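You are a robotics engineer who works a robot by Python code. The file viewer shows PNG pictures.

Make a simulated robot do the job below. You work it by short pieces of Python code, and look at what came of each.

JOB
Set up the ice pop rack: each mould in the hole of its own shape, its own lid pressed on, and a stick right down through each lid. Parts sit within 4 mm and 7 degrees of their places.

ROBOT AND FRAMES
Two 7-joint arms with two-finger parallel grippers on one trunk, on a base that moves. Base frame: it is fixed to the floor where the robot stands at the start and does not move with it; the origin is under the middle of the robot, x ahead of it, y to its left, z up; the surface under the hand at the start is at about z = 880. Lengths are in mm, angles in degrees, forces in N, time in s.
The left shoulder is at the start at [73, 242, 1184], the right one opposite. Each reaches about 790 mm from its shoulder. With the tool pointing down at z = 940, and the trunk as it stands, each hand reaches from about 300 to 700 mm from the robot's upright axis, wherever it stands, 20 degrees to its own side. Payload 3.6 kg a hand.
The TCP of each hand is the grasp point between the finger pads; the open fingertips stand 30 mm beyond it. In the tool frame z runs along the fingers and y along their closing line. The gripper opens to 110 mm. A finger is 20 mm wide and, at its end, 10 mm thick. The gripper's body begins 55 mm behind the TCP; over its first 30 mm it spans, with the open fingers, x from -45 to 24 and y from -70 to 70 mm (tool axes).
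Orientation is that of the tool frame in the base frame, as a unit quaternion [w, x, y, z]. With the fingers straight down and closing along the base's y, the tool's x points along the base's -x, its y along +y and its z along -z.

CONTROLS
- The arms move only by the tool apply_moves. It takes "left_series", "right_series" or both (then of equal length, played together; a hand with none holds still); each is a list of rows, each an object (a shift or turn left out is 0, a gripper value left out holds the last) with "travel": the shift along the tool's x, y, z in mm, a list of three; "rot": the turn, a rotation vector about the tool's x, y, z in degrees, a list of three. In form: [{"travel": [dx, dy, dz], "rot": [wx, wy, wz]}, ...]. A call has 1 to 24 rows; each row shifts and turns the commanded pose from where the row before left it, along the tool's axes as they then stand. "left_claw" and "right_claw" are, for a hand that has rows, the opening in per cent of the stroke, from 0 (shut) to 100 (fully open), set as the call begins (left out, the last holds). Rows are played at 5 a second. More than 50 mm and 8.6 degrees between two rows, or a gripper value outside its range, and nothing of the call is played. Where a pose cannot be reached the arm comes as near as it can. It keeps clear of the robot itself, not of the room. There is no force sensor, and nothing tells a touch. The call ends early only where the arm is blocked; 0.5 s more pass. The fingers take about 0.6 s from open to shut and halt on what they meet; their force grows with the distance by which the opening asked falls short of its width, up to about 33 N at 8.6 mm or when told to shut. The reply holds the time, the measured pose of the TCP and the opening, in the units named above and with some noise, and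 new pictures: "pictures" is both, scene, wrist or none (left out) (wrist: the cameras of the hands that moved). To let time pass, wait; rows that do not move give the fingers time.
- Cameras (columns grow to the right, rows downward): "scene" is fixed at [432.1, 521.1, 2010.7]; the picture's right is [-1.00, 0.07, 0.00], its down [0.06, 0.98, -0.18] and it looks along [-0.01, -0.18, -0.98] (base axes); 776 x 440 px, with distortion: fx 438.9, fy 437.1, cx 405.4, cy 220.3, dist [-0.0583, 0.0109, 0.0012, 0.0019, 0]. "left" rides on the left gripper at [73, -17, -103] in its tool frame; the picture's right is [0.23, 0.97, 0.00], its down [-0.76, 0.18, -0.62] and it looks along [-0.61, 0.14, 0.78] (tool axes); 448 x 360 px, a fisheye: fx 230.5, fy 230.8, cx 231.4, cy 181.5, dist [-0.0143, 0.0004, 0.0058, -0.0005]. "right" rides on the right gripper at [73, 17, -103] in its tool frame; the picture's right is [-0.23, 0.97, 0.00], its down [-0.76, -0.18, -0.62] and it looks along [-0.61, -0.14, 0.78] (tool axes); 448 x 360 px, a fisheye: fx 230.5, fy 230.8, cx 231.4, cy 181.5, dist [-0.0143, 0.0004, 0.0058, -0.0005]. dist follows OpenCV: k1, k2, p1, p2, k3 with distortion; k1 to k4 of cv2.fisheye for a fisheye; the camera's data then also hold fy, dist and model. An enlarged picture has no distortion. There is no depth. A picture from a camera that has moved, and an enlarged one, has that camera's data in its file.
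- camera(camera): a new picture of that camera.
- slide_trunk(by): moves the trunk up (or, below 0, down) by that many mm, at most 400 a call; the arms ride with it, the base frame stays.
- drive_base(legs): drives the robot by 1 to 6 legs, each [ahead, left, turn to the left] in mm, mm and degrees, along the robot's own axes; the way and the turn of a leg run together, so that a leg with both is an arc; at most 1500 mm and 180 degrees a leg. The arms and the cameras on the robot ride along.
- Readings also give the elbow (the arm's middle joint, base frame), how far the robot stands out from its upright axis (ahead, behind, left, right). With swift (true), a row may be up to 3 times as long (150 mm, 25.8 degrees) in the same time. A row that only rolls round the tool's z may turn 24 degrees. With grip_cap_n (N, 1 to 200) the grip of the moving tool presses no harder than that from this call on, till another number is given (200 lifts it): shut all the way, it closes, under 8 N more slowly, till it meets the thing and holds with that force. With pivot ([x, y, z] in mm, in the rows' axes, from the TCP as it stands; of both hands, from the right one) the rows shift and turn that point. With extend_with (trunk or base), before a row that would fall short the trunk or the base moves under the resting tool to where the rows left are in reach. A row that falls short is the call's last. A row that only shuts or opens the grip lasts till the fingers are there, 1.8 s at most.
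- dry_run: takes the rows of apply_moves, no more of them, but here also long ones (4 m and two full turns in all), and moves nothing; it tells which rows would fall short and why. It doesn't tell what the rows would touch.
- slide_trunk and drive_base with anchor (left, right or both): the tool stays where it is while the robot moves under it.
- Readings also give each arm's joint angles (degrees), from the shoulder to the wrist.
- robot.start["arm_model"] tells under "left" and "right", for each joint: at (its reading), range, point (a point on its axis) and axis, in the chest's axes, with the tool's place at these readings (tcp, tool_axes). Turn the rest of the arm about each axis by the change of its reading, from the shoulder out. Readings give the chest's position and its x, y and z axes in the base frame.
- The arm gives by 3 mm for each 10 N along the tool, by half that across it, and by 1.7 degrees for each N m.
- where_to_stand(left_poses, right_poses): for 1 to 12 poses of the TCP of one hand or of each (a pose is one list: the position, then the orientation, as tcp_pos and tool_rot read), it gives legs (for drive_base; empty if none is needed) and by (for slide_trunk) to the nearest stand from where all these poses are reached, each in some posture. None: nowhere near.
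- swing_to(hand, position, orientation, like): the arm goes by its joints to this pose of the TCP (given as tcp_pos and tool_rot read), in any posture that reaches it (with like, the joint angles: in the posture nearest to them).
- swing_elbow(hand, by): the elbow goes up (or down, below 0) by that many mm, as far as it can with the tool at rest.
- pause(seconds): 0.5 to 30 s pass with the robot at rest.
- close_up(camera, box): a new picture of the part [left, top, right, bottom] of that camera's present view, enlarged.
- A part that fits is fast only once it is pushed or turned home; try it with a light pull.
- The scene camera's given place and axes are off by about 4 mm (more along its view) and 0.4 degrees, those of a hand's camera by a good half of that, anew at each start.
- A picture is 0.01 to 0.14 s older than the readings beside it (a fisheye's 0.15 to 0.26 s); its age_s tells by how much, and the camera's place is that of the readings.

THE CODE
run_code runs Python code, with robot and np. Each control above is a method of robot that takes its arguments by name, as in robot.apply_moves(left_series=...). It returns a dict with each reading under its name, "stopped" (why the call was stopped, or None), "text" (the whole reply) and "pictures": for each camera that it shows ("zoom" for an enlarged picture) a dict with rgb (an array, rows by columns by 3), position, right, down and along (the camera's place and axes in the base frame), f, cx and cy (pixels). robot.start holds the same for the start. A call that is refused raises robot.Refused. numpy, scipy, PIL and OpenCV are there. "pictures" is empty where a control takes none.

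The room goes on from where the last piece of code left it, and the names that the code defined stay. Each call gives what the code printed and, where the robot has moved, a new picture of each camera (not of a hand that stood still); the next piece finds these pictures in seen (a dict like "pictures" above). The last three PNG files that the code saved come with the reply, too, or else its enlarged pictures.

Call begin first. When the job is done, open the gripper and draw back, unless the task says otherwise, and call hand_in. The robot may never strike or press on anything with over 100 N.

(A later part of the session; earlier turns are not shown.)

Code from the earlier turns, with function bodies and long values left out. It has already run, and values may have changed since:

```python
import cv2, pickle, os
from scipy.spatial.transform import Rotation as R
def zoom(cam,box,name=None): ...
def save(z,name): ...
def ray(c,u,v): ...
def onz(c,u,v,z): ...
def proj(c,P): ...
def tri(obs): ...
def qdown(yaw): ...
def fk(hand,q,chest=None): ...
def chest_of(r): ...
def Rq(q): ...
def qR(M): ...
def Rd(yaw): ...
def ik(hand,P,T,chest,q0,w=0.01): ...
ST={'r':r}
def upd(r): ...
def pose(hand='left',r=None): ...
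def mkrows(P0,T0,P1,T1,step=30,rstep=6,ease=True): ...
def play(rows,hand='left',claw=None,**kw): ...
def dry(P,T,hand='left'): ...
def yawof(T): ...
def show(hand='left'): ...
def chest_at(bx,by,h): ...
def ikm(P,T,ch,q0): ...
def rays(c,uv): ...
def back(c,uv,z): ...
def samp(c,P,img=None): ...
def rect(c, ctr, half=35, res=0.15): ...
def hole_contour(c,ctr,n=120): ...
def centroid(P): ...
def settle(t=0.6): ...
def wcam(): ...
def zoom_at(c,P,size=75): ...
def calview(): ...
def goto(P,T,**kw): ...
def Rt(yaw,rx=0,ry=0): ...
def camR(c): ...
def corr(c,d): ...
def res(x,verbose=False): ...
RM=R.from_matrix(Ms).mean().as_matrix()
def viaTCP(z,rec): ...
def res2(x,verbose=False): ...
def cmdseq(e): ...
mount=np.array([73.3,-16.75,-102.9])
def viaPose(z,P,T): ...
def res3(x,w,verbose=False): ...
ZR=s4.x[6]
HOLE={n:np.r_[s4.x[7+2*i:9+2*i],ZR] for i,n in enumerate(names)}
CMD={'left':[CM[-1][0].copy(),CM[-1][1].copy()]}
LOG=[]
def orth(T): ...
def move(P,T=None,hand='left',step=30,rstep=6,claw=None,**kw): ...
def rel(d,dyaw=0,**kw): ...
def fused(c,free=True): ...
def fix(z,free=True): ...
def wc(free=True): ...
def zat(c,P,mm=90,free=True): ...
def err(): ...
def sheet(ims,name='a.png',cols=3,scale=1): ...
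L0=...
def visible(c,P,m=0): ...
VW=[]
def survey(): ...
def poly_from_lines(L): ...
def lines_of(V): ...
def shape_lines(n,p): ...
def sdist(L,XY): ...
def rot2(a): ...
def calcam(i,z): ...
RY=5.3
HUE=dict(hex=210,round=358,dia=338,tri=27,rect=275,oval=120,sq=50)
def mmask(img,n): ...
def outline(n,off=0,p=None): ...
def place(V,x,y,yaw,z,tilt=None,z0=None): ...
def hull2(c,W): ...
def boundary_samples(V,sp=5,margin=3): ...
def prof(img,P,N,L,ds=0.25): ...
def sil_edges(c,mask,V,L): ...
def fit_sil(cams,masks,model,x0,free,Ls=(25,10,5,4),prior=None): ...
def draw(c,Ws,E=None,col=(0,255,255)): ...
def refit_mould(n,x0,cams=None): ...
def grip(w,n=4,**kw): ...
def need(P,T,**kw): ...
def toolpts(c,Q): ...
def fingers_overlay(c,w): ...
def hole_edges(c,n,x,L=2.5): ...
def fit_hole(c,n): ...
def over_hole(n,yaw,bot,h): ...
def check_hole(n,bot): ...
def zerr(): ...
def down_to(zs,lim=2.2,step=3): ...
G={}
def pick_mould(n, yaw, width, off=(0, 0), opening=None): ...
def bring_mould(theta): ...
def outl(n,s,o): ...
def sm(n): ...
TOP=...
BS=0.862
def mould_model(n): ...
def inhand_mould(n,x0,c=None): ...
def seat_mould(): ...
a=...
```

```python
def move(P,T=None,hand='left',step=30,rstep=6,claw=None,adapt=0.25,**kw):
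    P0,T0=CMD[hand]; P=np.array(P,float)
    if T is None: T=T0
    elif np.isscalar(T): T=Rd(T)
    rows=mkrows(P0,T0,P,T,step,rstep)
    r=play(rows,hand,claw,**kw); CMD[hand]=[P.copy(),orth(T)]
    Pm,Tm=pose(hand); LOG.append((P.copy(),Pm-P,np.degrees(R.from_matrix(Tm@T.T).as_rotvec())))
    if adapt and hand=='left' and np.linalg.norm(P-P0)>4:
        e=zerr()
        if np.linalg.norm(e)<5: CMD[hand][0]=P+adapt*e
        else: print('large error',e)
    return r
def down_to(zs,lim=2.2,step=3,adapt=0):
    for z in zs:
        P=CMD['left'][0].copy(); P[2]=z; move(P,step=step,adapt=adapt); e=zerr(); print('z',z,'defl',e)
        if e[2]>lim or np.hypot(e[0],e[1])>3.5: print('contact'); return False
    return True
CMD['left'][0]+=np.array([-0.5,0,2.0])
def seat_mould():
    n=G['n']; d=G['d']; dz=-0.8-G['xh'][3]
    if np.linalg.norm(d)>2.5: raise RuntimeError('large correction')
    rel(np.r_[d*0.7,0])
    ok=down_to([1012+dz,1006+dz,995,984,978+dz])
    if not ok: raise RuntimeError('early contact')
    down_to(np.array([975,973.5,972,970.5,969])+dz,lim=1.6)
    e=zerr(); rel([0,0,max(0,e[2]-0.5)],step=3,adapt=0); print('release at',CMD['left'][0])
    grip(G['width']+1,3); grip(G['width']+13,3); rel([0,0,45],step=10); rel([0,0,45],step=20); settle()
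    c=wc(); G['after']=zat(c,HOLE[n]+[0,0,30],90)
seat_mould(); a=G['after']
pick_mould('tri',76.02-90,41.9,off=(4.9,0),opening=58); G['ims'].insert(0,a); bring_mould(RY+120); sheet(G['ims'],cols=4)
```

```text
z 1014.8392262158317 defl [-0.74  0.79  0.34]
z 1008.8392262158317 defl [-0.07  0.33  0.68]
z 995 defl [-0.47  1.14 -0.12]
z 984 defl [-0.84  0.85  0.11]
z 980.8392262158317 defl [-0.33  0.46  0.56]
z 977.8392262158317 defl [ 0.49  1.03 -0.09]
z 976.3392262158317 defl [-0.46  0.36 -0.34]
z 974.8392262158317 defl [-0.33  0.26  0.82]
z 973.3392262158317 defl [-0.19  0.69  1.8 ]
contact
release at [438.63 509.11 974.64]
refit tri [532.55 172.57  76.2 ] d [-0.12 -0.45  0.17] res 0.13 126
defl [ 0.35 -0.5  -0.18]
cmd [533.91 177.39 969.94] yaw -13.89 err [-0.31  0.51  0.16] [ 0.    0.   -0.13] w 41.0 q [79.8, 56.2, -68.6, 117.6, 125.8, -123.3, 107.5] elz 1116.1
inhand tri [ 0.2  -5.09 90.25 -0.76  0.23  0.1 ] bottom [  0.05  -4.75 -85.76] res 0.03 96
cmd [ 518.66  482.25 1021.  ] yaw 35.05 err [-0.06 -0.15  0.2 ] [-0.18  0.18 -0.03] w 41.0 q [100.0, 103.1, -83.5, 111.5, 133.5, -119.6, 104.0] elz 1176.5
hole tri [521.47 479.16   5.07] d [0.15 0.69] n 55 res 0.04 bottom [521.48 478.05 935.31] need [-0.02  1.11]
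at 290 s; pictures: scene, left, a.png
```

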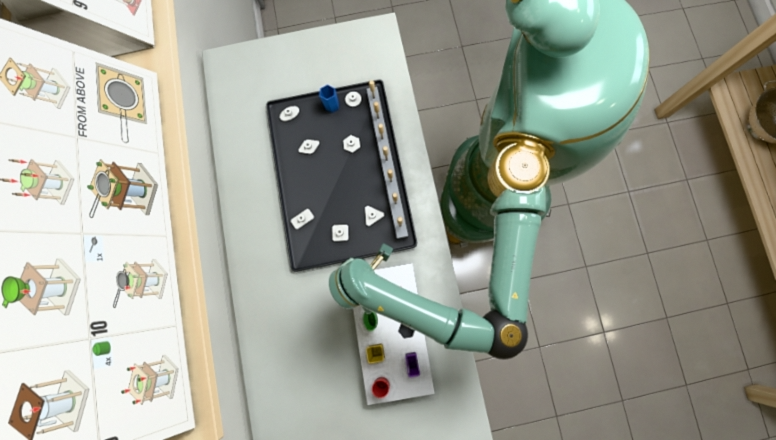

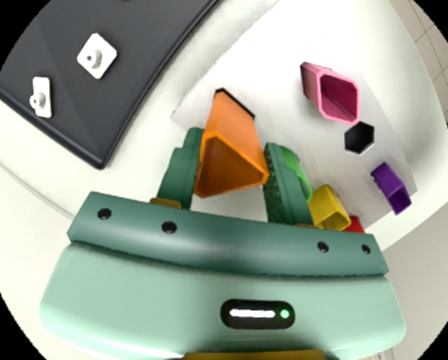

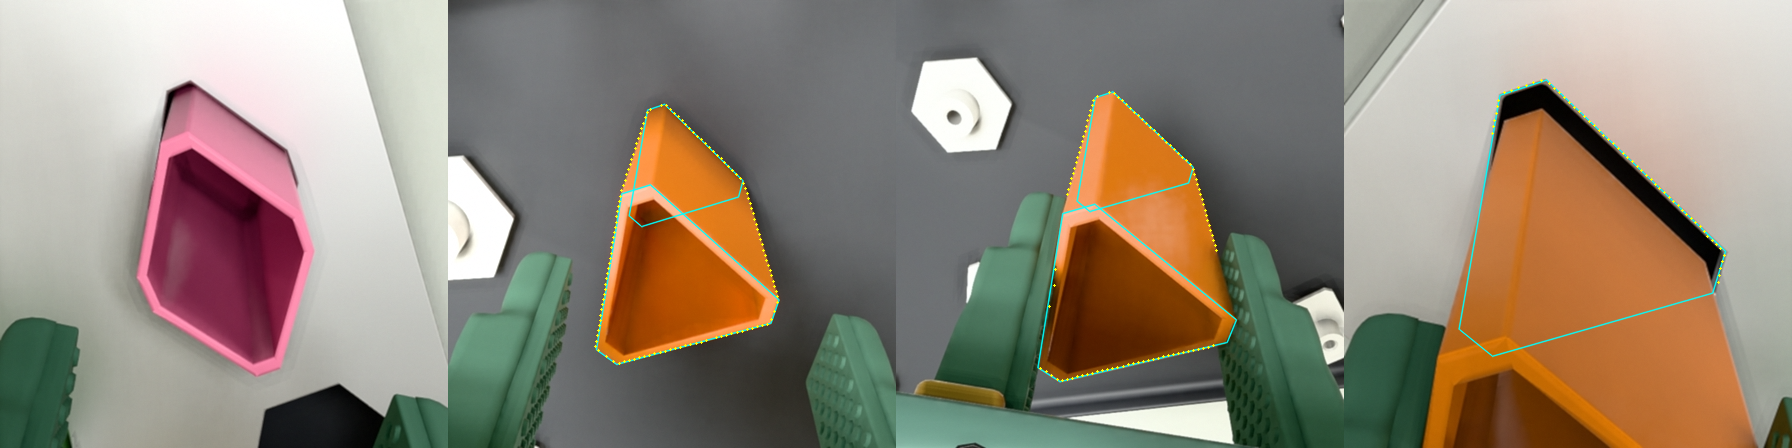

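```python
seat_mould(); a=G['after']
need([600,250,1065],0)
pick_mould('hex',26.67-60,39.1,opening=58); G['ims'].insert(0,a); need([580,300,1078],-10); bring_mould(RY+60); sheet(G['ims'],cols=4)
```

```text
z 1011.9602274680375 defl [ 0.97 -0.24 -0.59]
z 1005.9602274680375 defl [-0.25 -0.8  -0.8 ]
z 995 defl [ 0.11 -1.   -0.07]
z 984 defl [ 0.12  0.07 -0.1 ]
z 977.9602274680375 defl [-0.87 -0.24  0.49]
z 974.9602274680375 defl [0.46 0.49 0.4 ]
z 973.4602274680375 defl [0.69 0.38 0.15]
z 971.9602274680375 defl [ 0.02 -0.45  1.81]
contact
release at [518.65 483.02 973.27]
refit hex [592.89 -25.53  26.25] d [-0.94 -0.34 -0.42] res 0.05 122
defl [ 0.28  0.46 -0.01]
cmd [593.46 -25.21 970.  ] yaw -33.54 err [0.14 1.01 1.1 ] [-0.07 -0.22  0.19] w 37.8 q [86.4, 16.8, -71.4, 76.0, 118.6, -125.9, 86.5] elz 1113.2
inhand hex [-0.54  0.05 59.78 -1.81 -0.25 -0.14] bottom [ -0.34  -0.32 -86.81] res 0.02 87
cmd [ 431.7   588.13 1022.05] yaw 5.52 err [ 0.4   0.07 -0.95] [-0.11 -0.01  0.21] w 37.8 q [106.0, 122.9, -85.2, 110.6, 134.9, -126.2, 57.8] elz 1157.6
hole hex [431.54 587.9    5.39] d [0.26 0.08] n 66 res 0.06 bottom [431.64 587.54 934.77] need [-0.1   0.36]
at 330 s; pictures: scene, left, a.png
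```

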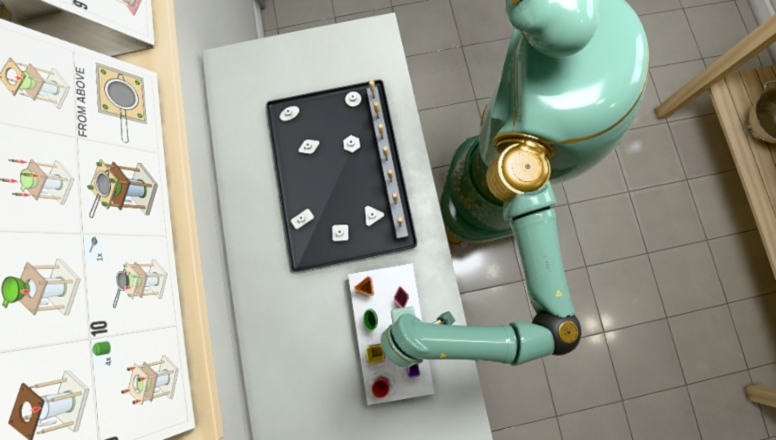

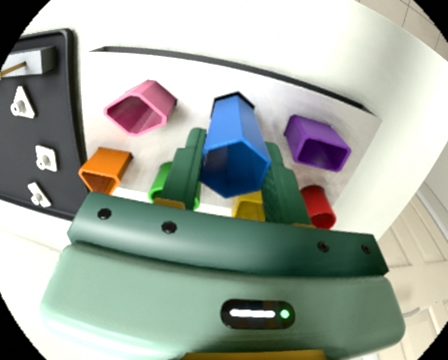

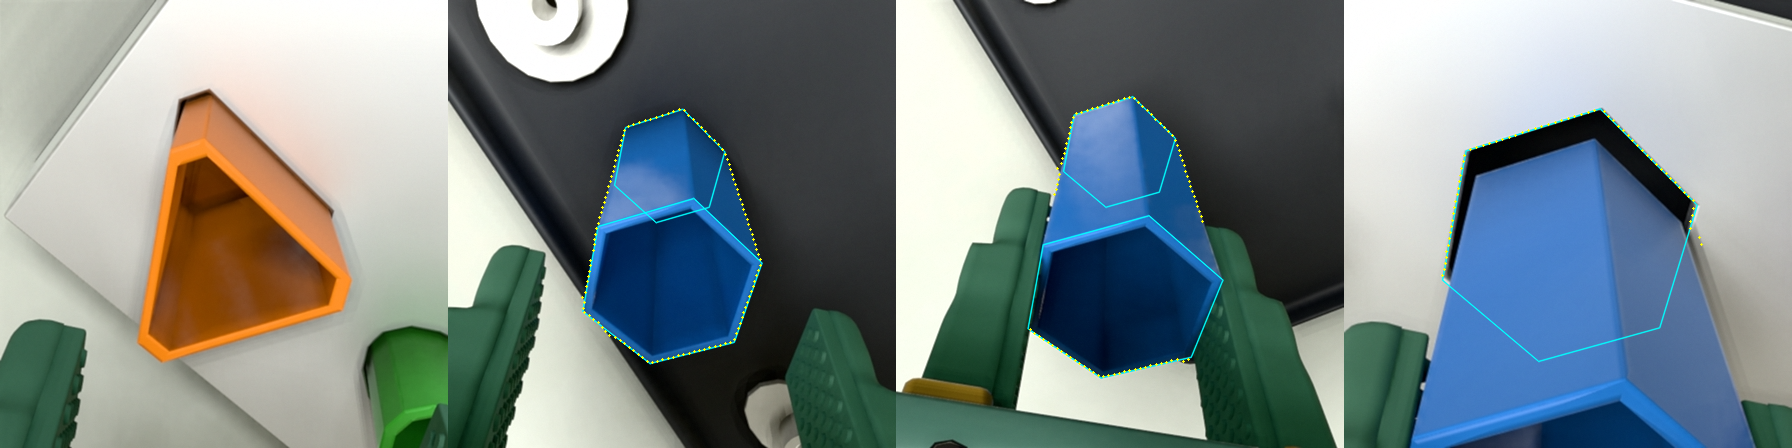

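```python
seat_mould()
RV=[]
def rsurvey():
    settle(); c=wc(); rec={'full':c}
    for n,h in HOLE.items():
        P=np.r_[h[:2],965]
        if visible(c,P): rec[n]=zat(c,P,85)
    RV.append(rec); print(list(rec))
grip(110)
for P,y in [([470,530,1060],5),([470,660,1060],5),([540,680,1050],5),([540,520,1050],5),([480,540,1050],-85),([480,660,1050],95)]:
    need(P,y); rsurvey()
sheet([v['full'] for v in RV],cols=3)
```

```text
z 1013.0062906213792 defl [0.41 1.8  0.63]
z 1007.0062906213792 defl [-0.23  0.81 -0.75]
z 995 defl [ 0.04 -0.03 -0.4 ]
z 984 defl [ 0.46 -0.18  0.66]
z 979.0062906213792 defl [0.49 0.47 0.83]
z 976.0062906213792 defl [0.83 0.46 1.05]
z 974.5062906213792 defl [ 0.62 -0.03  0.35]
z 973.0062906213792 defl [-0.04  0.33  1.36]
z 971.5062906213792 defl [-0.11  0.25  2.84]
contact
release at [431.63 588.38 973.85]
['full', 'tri', 'dia', 'oval', 'hex', 'sq', 'rect', 'round']
['full', 'tri', 'dia', 'oval', 'hex', 'sq', 'rect', 'round']
['full', 'tri', 'oval', 'sq', 'round']
['full', 'tri', 'oval', 'hex', 'sq', 'rect', 'round']
['full', 'tri', 'dia', 'oval', 'hex', 'sq']
!! None time: 367.2
left_tcp_pos: [479.1, 643.2, 1051.4]
left_tool_rot: [0.0, 0.86, -0.511, 0.002]
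left_grip_width: 110.0
left_joint angles: [137.5, 112.5, -97.4, 90.2, 147.8, -162.7, -173.6]
left_elbow: [227.1, 592.8, 1116.2]
left hand out of reach, approached as far as the arm can: row 4 (row 4: joint 6, 7 at its end (1 is at the shoulder); short by 5.0 mm and 5.0 degrees)
right_tcp_pos: [127.5, -427.3, 1197.9]
right_tool_rot: [-0.002, 0.256, 0.967, 0.001]
right_grip_width: 110.4
right_joint angles: [57.5, 112.5, -14.8, 119.7, -115.7, 145.9, 155.1]
right_elbow: [-135.3, -420.1, 1267.5]
left joints allow a turn about the tool's z of: [0.0, -360.0]
trunk travel left (down, up): [-288.0, 475.0]
robot x, y, heading: [35.7, 84.0, -19.8]
stands out: [320.0, 289.0, 736.0, 606.0]
chest position: [88.5, 65.9, 1176.3]
chest axes: [[0.9293, -0.3344, -0.1571], [0.3386, 0.9409, -0.0001], [0.1478, -0.0531, 0.9876]]
Traceback (most recent call last):
  File "code29", line 11, in need
    if not goto(P,T,**kw): raise RuntimeError('not in reach')
           ~~~~^^^^^^^^^^
  File "code20", line 22, in goto
    move(P,T,**kw); return True
    ~~~~^^^^^^^^^^
  File "code42", line 6, in move
    r=play(rows,hand,claw,**kw); CMD[hand]=[P.copy(),orth(T)]
  File "code7", line 24, in play
    print('!!',r['stopped'],r['text']); raise RuntimeError('move stopped')
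                                        ^^^^^^^^^^^^^^^^^^^^^^^^^^^^^^^^^^
RuntimeError: move stopped
at 367 s; pictures: scene, left, 763_zoom.png, 764_zoom.png, 765_zoom.png
```

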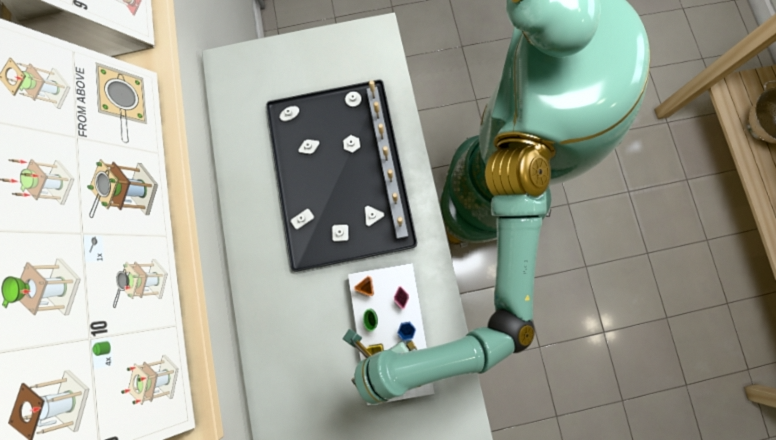

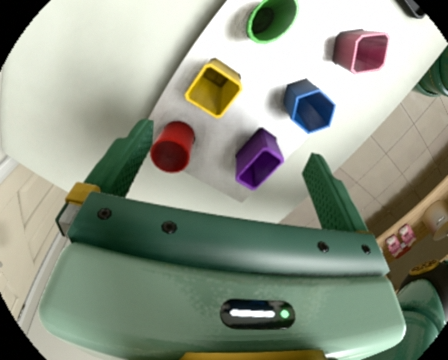

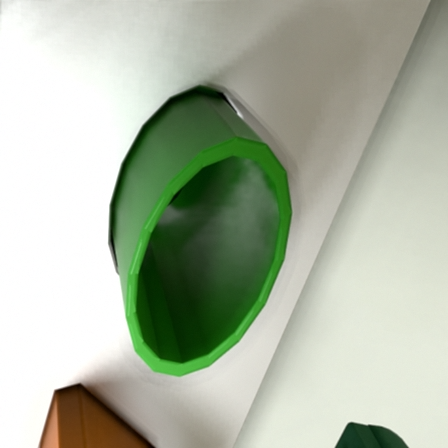

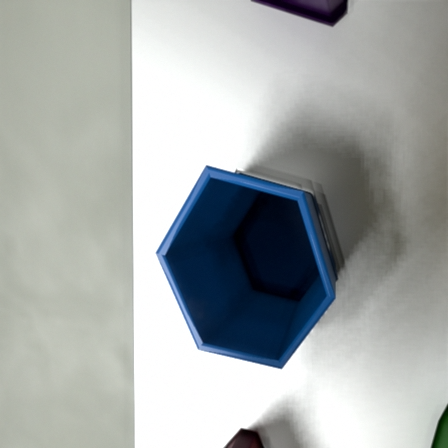

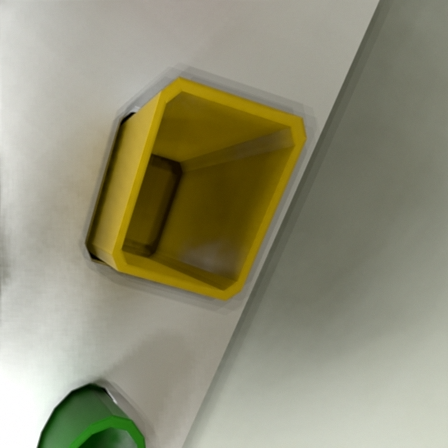

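```python
def meas6():
    Pm,Tm=pose(); c=wcam(); Tc=camR(c)@RM.T; Pc=c['position']-Tc@mount; P,T=CMD['left']
    return (Pm+Pc)/2-P,(R.from_matrix(Tm@T.T).as_rotvec()+R.from_matrix(Tc@T.T).as_rotvec())/2
def resync(n=6):
    es=[];P0,T0=CMD['left'][0].copy(),CMD['left'][1].copy()
    for i in range(n):
        k=(-1)**i if i<n-1 else 0
        move(P0+np.array([3*k,3*k,4*abs(k)]),R.from_euler('z',3*k,degrees=True).as_matrix()@T0,adapt=0); settle(0.5); e,a=meas6(); es.append(np.r_[e,np.degrees(a)])
    es=np.array(es); m=es.mean(0); print('resync',m,'sd',es.std(0))
    CMD['left']=[P0+m[:3],R.from_rotvec(np.radians(m[3:])).as_matrix()@T0]
settle(); P,T=pose(); CMD['left']=[P,T]; print(yawof(T))
for y in (-170,-100,-40,5): need([490,600,1060],y)
err(); resync(); need([490,600,1060],5); resync(); err()
```

```text
118.66190931709676
cmd [ 490.  600. 1060.] yaw 5.00 err [ 0.5  0.5 -1.4] [ 0.32  0.47 -0.07] w 110.0 q [66.6, 116.0, -60.6, 97.0, 137.6, -107.8, 43.5] elz 1250.1
resync [ 0.31  0.03 -1.1   0.37  0.23  0.07] sd [0.51 0.46 0.3  0.08 0.04 0.19]
resync [-0.03  0.14  0.05 -0.08  0.02  0.09] sd [0.5  0.44 0.5  0.03 0.13 0.17]
cmd [ 489.97  600.14 1060.05] yaw 5.09 err [1.53 1.06 0.45] [0.08 0.09 0.18] w 110.0 q [65.8, 117.1, -58.8, 96.6, 139.2, -108.3, 43.3] elz 1246.6
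at 394 s; pictures: scene, left
```

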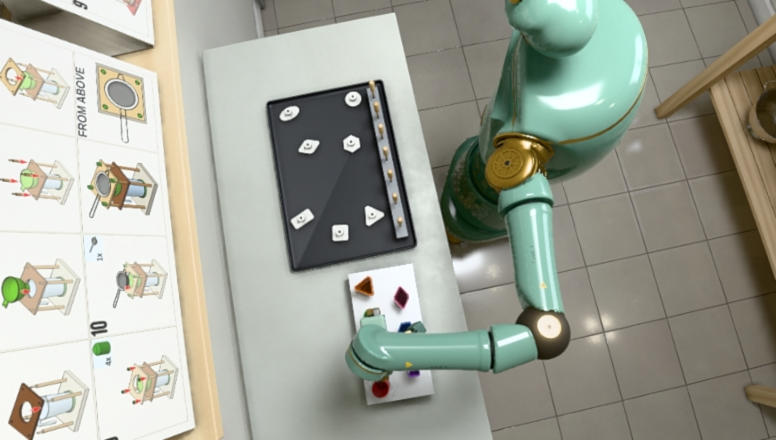

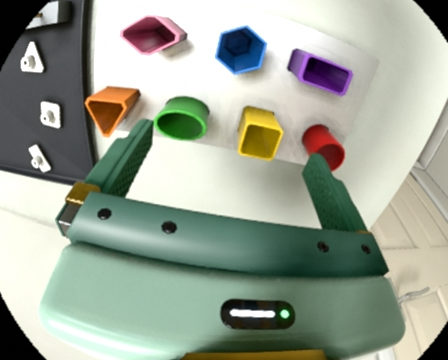

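```python
upd(robot.swing_elbow(hand='left',by=-70)); err(); rsurvey()
def mmask(img,n):
    hsv=cv2.cvtColor(img.astype(np.float32)/255,cv2.COLOR_RGB2HSV)
    dh=np.abs((hsv[...,0]-HUE[n]+180)%360-180); tol=dict(round=9,dia=13,tri=11,sq=10,oval=17,hex=14,rect=20)[n]
    return ((dh<tol)&(hsv[...,1]>(0.25 if n=='dia' else 0.33))&(hsv[...,2]>0.08)).astype(np.float32)
def seated_model(n):
    return lambda x:np.vstack([place(TOP[n],x[0],x[1],x[2],x[3]),place(TOP[n]*(1-(1-BS)*44/85),x[0]+x[4],x[1]+x[5],x[2],ZR-0.7)])
SEAT={};ims=[]
for n in HOLE:
    cams=[v[n] for v in RV if n in v]; masks=[mmask(c['rgb'],n) for c in cams]
    x,e,E=fit_sil(cams,masks,seated_model(n),[*HOLE[n][:2],RY,973,0,0],[0,1,3,4,5] if n=='round' else range(6),Ls=(12,6,4,4),prior=np.array([0,0,0,0,.3,.3]))
    SEAT[n]=x; print(n,x,'vs hole',x[:2]-HOLE[n][:2],'%.2f'%e,len(cams)); k=int(np.argmax([len(e) for e in E])); W=seated_model(n)(x)
    ims.append(draw(cams[k],[W[:len(W)//2]],E[k]))
sheet(ims,cols=4)
```

```text
cmd [ 489.97  600.14 1060.05] yaw 5.09 err [0.63 0.66 1.25] [ 0.08 -0.02 -0.16] w 110.0 q [97.7, 111.4, -74.4, 96.7, 140.1, -131.1, 58.0] elz 1183.0
['full', 'tri', 'dia', 'oval', 'hex', 'sq', 'rect', 'round']
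tri [521.35 478.86   5.21 972.4   -0.58   0.62] vs hole [0.03 0.39] 0.16 6
dia [438.17 509.96   4.75 971.22  -0.83  -0.12] vs hole [-0.32  0.1 ] 0.25 4
oval [514.86 556.71   5.36 972.23  -0.96  -0.41] vs hole [-0.06  0.38] 0.15 6
hex [431.69 588.02   5.43 972.26  -0.45  -0.91] vs hole [0.41 0.2 ] 0.20 5
sq [508.11 634.77   5.14 972.29  -1.53  -1.1 ] vs hole [0.7  0.56] 0.16 6
rect [423.78 666.15   5.58 971.74  -0.65  -1.76] vs hole [0.05 0.56] 0.14 4
round [500.92 712.5    5.3  971.92  -1.14  -1.09] vs hole [0.81 0.27] 0.22 5
at 396 s; pictures: scene, a.png
```

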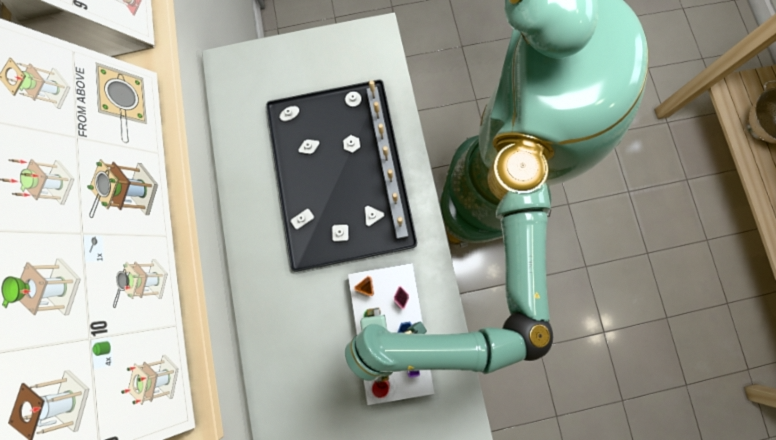

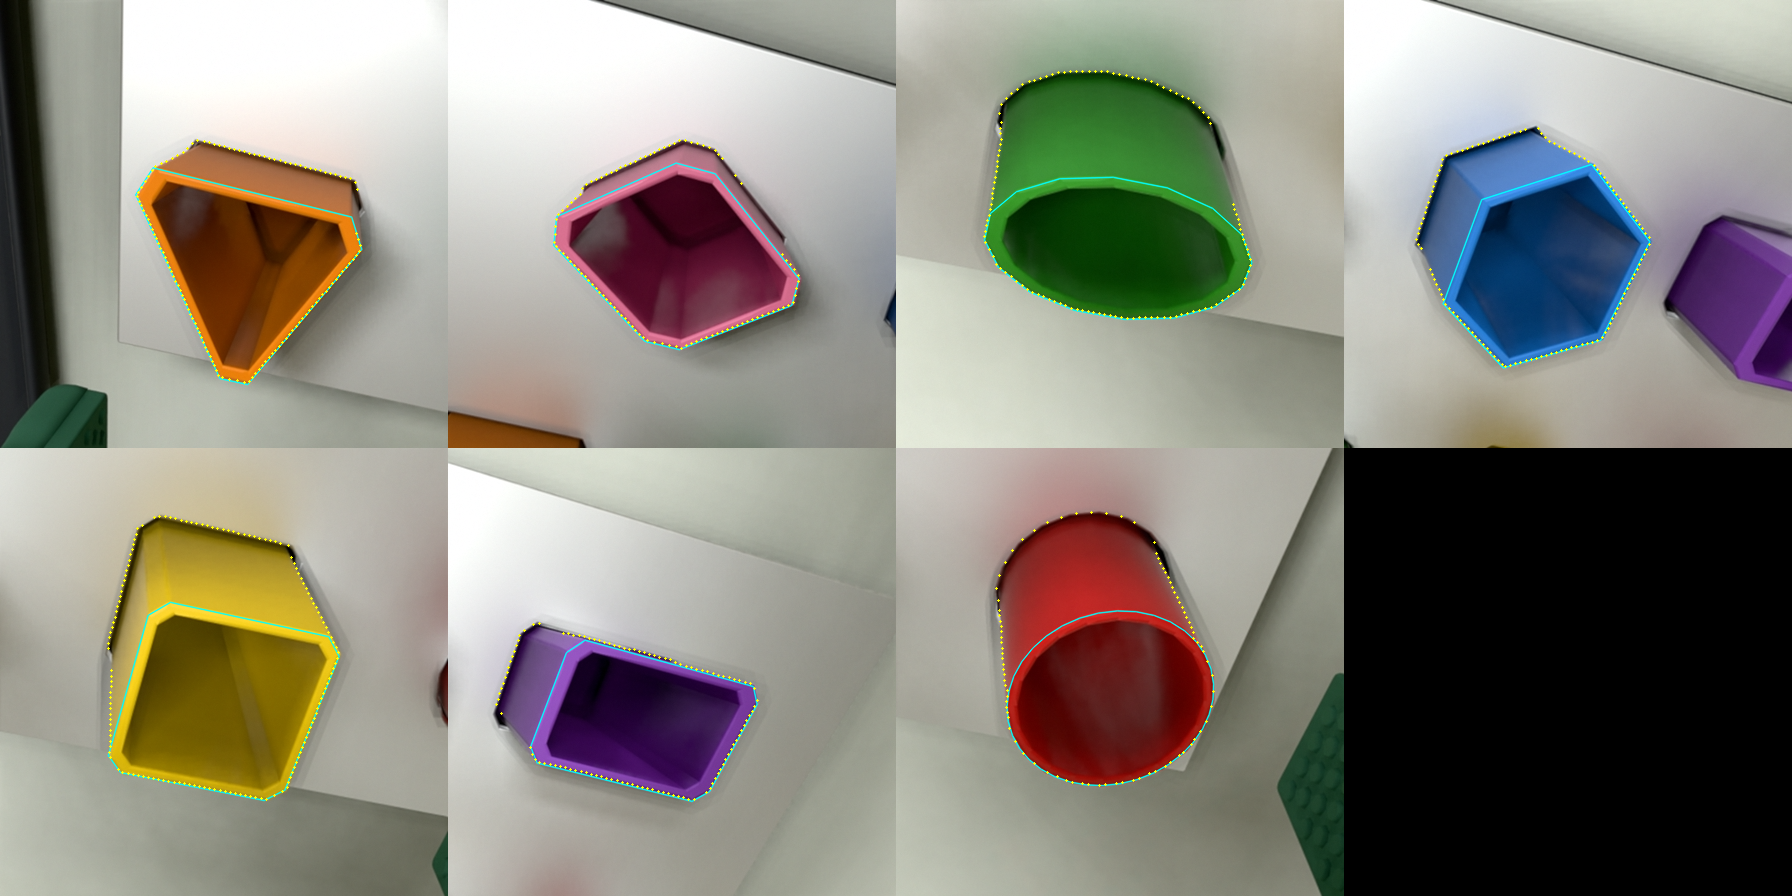

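```python
ims=[]
for n in ['sq','rect','tri','hex','dia','round','oval']:
    cs=[(np.degrees(np.arccos((v['L'+n]['position']-L0[n])[2]/np.linalg.norm(v['L'+n]['position']-L0[n]))),i) for i,v in enumerate(VW) if 'L'+n in v]
    print(n,[(round(a),i) for a,i in cs])
for n,i in [('sq',0),('sq',3),('rect',1),('tri',2),('tri',3),('hex',3),('hex',6),('dia',0),('dia',4),('round',6),('round',3),('oval',5)]:
    ims.append(VW[i]['L'+n])
sheet(ims,cols=4)
```

```text
sq [(18, 0), (6, 1), (23, 2), (37, 3), (34, 4)]
rect [(25, 0), (25, 1), (35, 2), (42, 3), (31, 4), (45, 5), (53, 6)]
tri [(6, 2), (26, 3)]
hex [(34, 2), (21, 3), (24, 6)]
dia [(32, 0), (42, 1), (42, 2), (37, 3), (18, 4), (22, 5), (37, 6)]
round [(37, 3), (11, 6)]
oval [(46, 0), (52, 2), (47, 3), (36, 4), (31, 5), (39, 6)]
at 396 s; pictures: a.png
```

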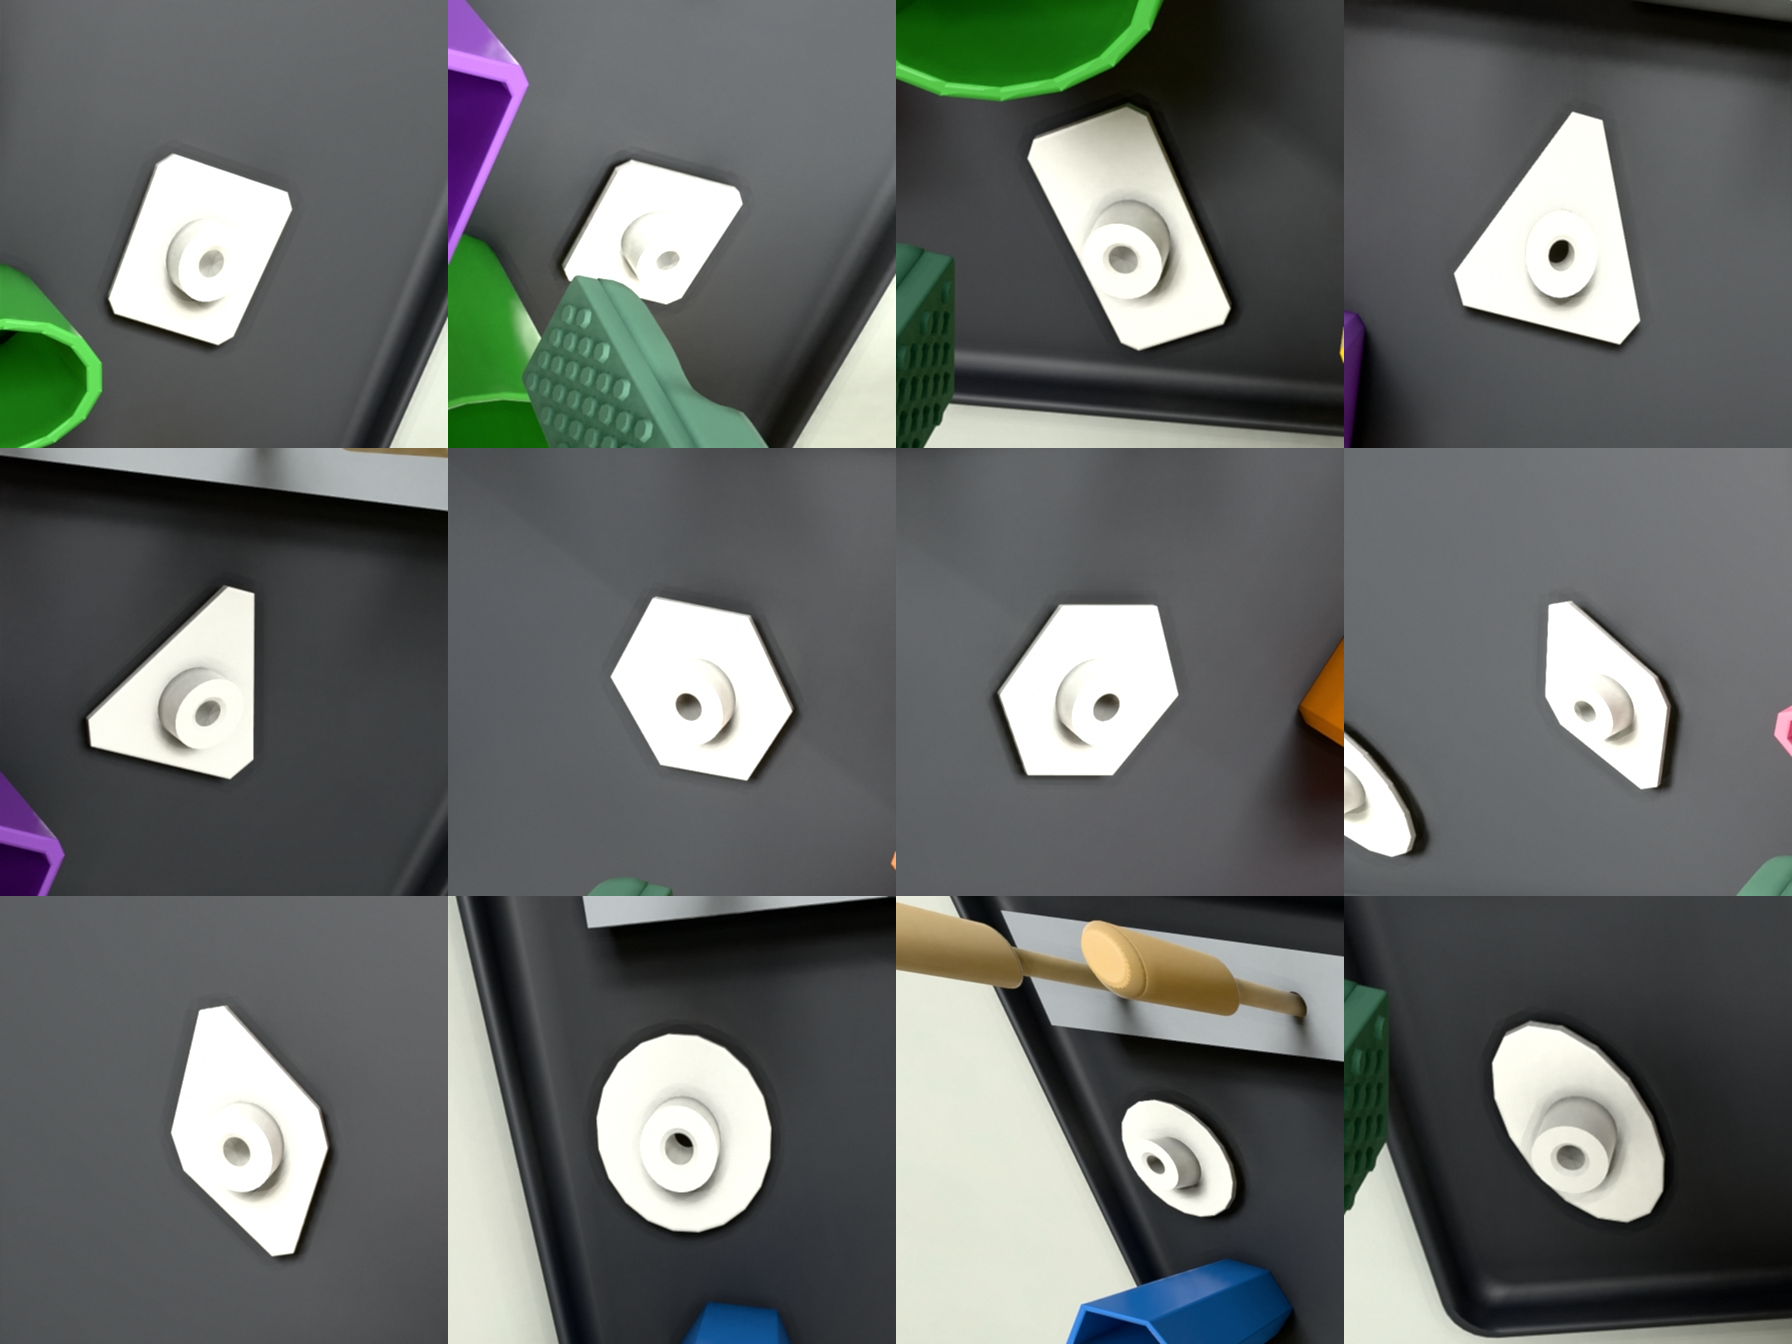

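```python
need([560,400,1060],0,claw=60)
LV=[]
for P,y in [([587,333,960],0),([545,333,950],0),([590,400,945],-70),([560,280,950],45)]:
    need([P[0],P[1],1000],y); need(P,y,step=15); settle(); c=wc(); LV.append(zat(c,L0['sq'],65)); err(); rel([0,0,45])
sheet(LV,cols=4)
```

```text
cmd [586.76 332.97 960.15] yaw -0.00 err [-0.26 -0.17  0.05] [-0.11 -0.11  0.  ] w 65.9 q [81.1, 77.3, -73.2, 108.1, 121.5, -109.9, 85.5] elz 1150.8
cmd [545.22 333.02 949.83] yaw -0.00 err [0.08 0.18 0.37] [0.   0.11 0.  ] w 65.9 q [78.6, 82.5, -74.0, 117.7, 119.2, -105.8, 88.2] elz 1153.4
cmd [590.23 399.92 944.65] yaw -70.00 err [ 0.47 -0.52 -0.45] [-0.19  0.13  0.04] w 65.9 q [71.5, 84.0, -66.9, 103.0, 119.4, -104.5, 1.3] elz 1153.7
cmd [559.85 279.89 949.92] yaw 45.00 err [-0.75 -0.79  0.48] [ 0.11  0.04 -0.23] w 65.9 q [85.0, 73.0, -79.3, 115.3, 119.7, -108.4, 141.3] elz 1146.9
at 421 s; pictures: scene, left, a.png
```

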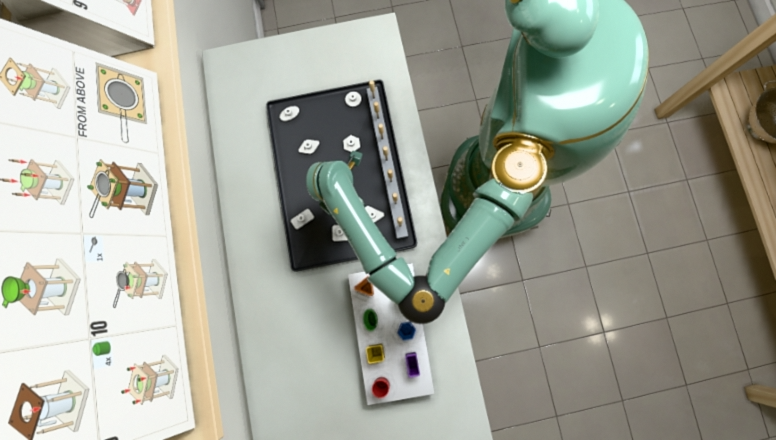

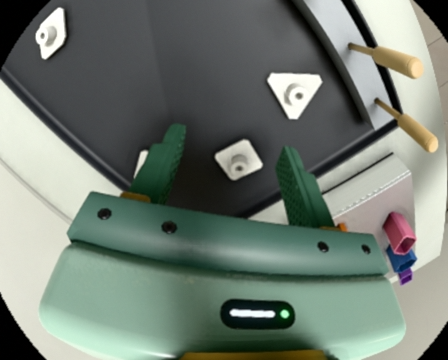

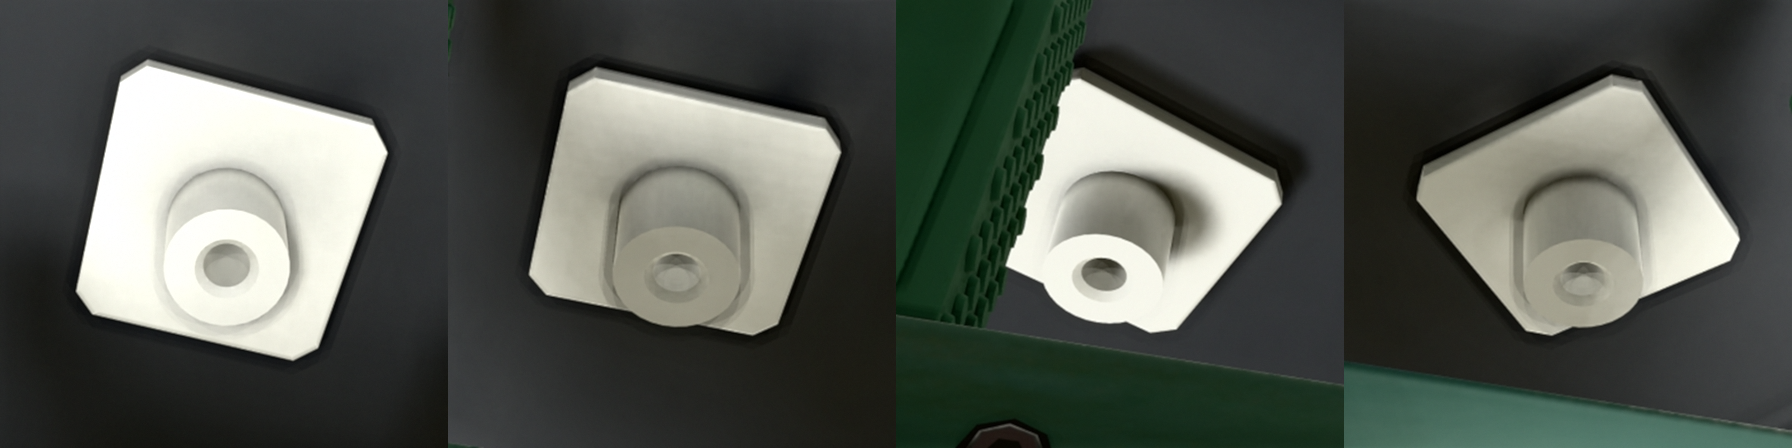

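```python
def wmask(img):
    f=img.astype(np.float32); v=f.mean(-1); sat=f.max(-1)-f.min(-1)
    bg=np.percentile(v,30); th=max(60,min(bg*1.5,bg+45))
    return ((v>th)&(sat<0.3*v)).astype(np.float32)
def lid_model(n):
    # x,y,yaw,ztop,zbot,off
    return lambda x:np.vstack([place(offs(TOP[n],x[5]),x[0],x[1],x[2],x[3]),place(offs(TOP[n],x[5]),x[0],x[1],x[2],x[4])])
def offs(V,o): return poly_from_lines([(a,d+o) for a,d in lines_of(V)])
def circ(r,n=40): t=np.arange(n)*2*np.pi/n; return np.c_[np.cos(t),np.sin(t)]*r
cams=LV+[VW[i]['Lsq'] for i in (0,1,2)]
x,e,E=fit_sil(cams,[wmask(c['rgb']) for c in cams],lid_model('sq'),[586,333,3,892,889,1],range(6),Ls=(25,12,6,4,4)); print(x,e)
K,rs=tri([(LV[0],227,267),(LV[1],228,277),(LV[2],208,279),(LV[3],239,283)]); print(K,rs)
for c,(a,b) in zip(LV,[((164,267),(290,267)),((167,277),(291,277)),((148,279),(268,279)),((180,283),(299,283))]):
    print(np.linalg.norm(onz(c,*a,K[2])-onz(c,*b,K[2])))
W=lid_model('sq')(x)
sheet([draw(c,[W[:8],W[8:],place(circ(8),K[0],K[1],0,K[2]),place(circ(8),K[0],K[1],0,x[3]),place(circ(4),K[0],K[1],0,K[2])],e_) for c,e_ in zip(cams[:4],E)],cols=2,scale=1.6)
```

```text
[585.19 333.23  -1.61 893.14 890.18   1.52] 0.14996094439001906
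[585.15 333.3  907.61] [0.5061947949218818, 0.37098385493659114, 0.16929146358429226, 0.2030458788613395]
17.980817232316184
17.541839564056467
17.933775605274825
17.956794273613294
at 421 s; pictures: a.png
```

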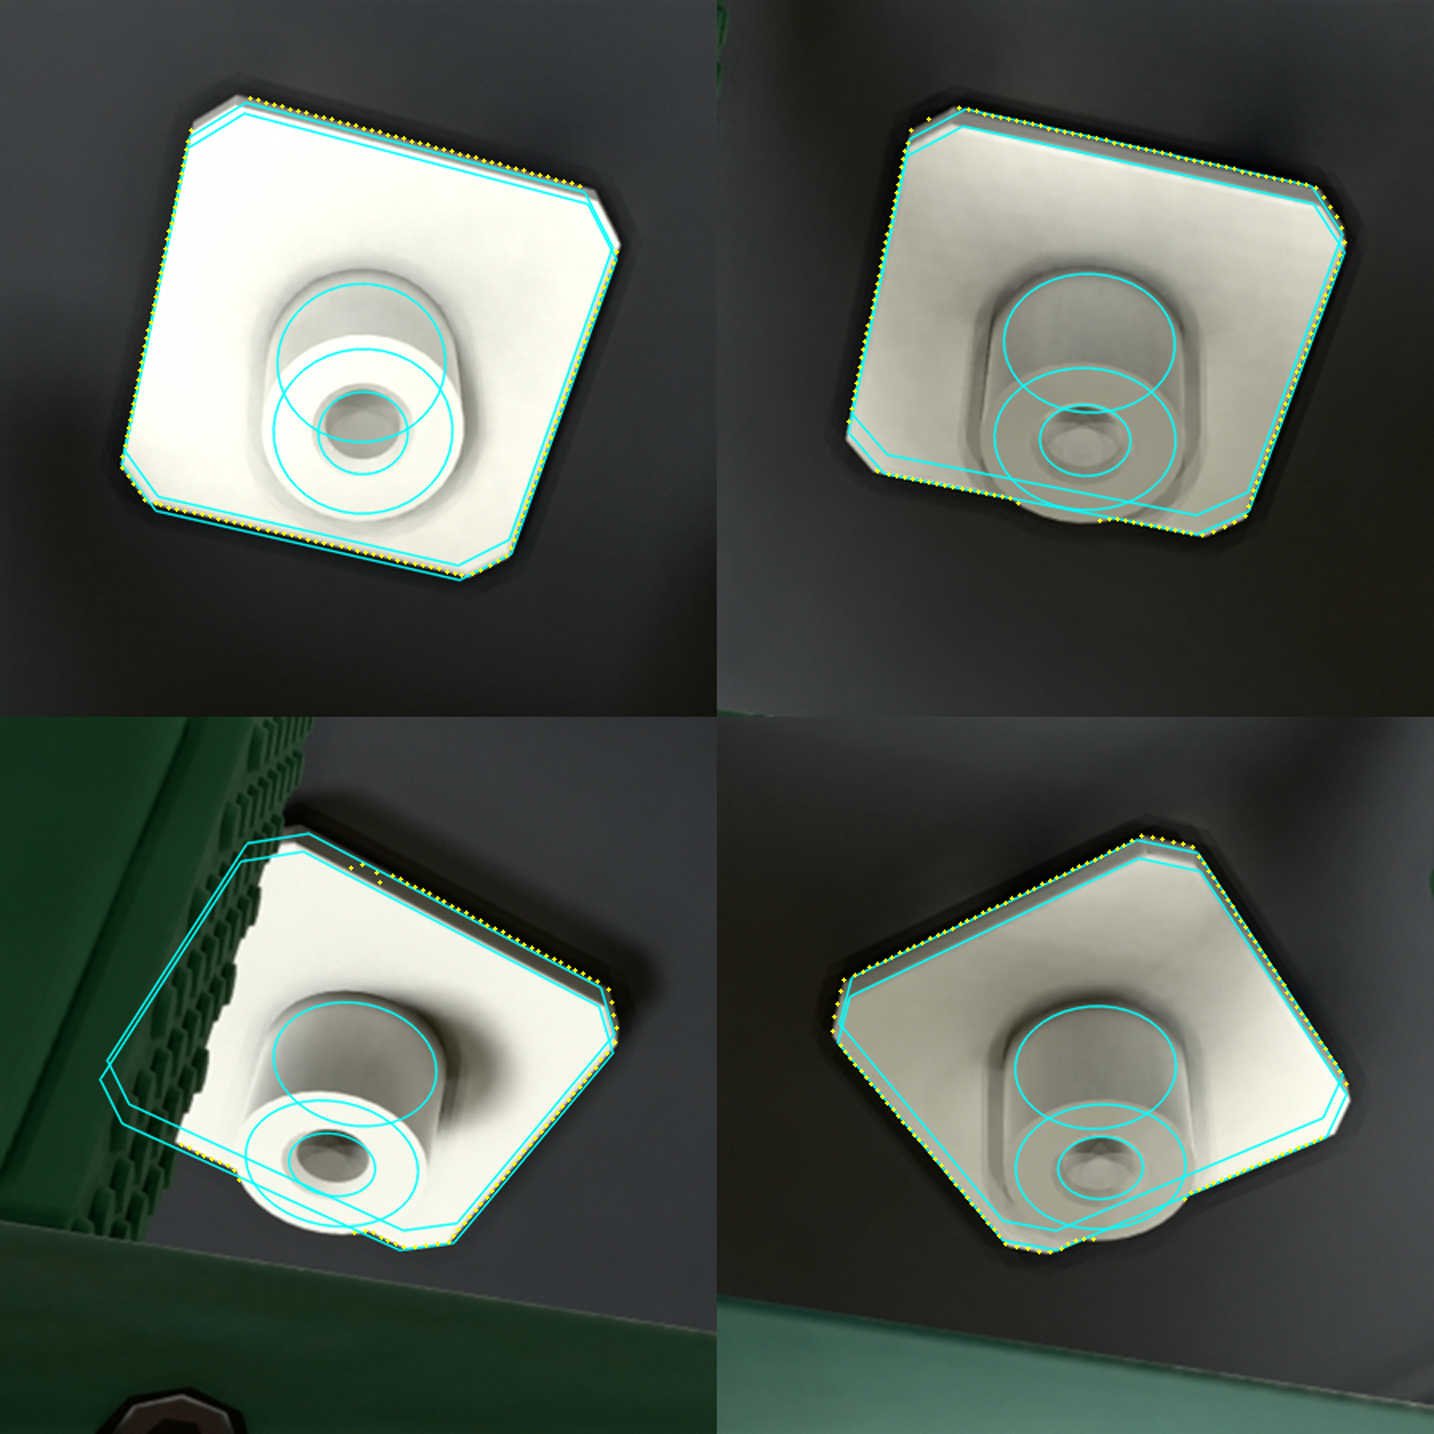

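```python
LZ1,LZ0,KZ=893.2,890.2,907.3
def lsh(n,a,b): return poly_from_lines([(t,d*(1+a/20)+b-a) for t,d in lines_of(TOP[n])])
def lm(n): return lambda x:np.vstack([place(lsh(n,x[3],x[4]),x[0],x[1],x[2],LZ1),place(lsh(n,x[3],x[4]),x[0],x[1],x[2],LZ0)])
LF={};LID={};ims=[]
for n in L0:
    cams=[v['L'+n] for v in VW if 'L'+n in v]; 
    cams=[c for c in cams if np.degrees(np.arccos((c['position']-L0[n])[2]/np.linalg.norm(c['position']-L0[n])))<40]
    if n=='sq': cams+=LV
    masks=[wmask(c['rgb']) for c in cams]; best=None
    per=dict(sq=90,rect=180,hex=60,tri=120,dia=180,oval=180,round=1)[n]
    for y0 in np.arange(0,per,20):
        x,e,E=fit_sil(cams[:3],masks[:3],lm(n),[L0[n][0]-2,L0[n][1]-1,y0,1.5,1.5],[0,1] if n=='round' else range(3),Ls=(25,10))
        sc=e/sum(len(k) for k in E)
        if best is None or sc<best[0]: best=(sc,x)
    x,e,E=fit_sil(cams,masks,lm(n),best[1],[0,1,4] if n=='round' else range(5),Ls=(10,6,4,4),prior=np.array([0,0,0,.3,0]))
    x[2]=(x[2]+per/2)%per-per/2
    LF[n]=x; LID[n]=lsh(n,x[3],x[4]); print(n,x,'%.2f'%e,len(cams)); k=int(np.argmax([len(e) for e in E])); W=lm(n)(x)
    ims.append(draw(cams[k],[W[:len(W)//2],place(circ(9),x[0],x[1],0,KZ)],E[k]))
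sheet(ims,cols=4)
```

```text
round [535.09 -38.9    0.     1.5    1.42] 0.15 2
oval [712.84  -9.84 -62.58   2.56   1.9 ] 0.15 3
dia [660.33  91.08 -69.38   2.3    1.57] 0.26 5
hex [544.93  92.02 -27.24   1.5    1.41] 0.15 3
rect [683.44 289.73 -58.93   1.73   2.2 ] 0.17 4
sq [585.18 333.26  -1.62   2.36   1.67] 0.19 9
tri [499.48 293.78 -59.02   1.6    1.88] 0.10 2
at 421 s; pictures: a.png
```

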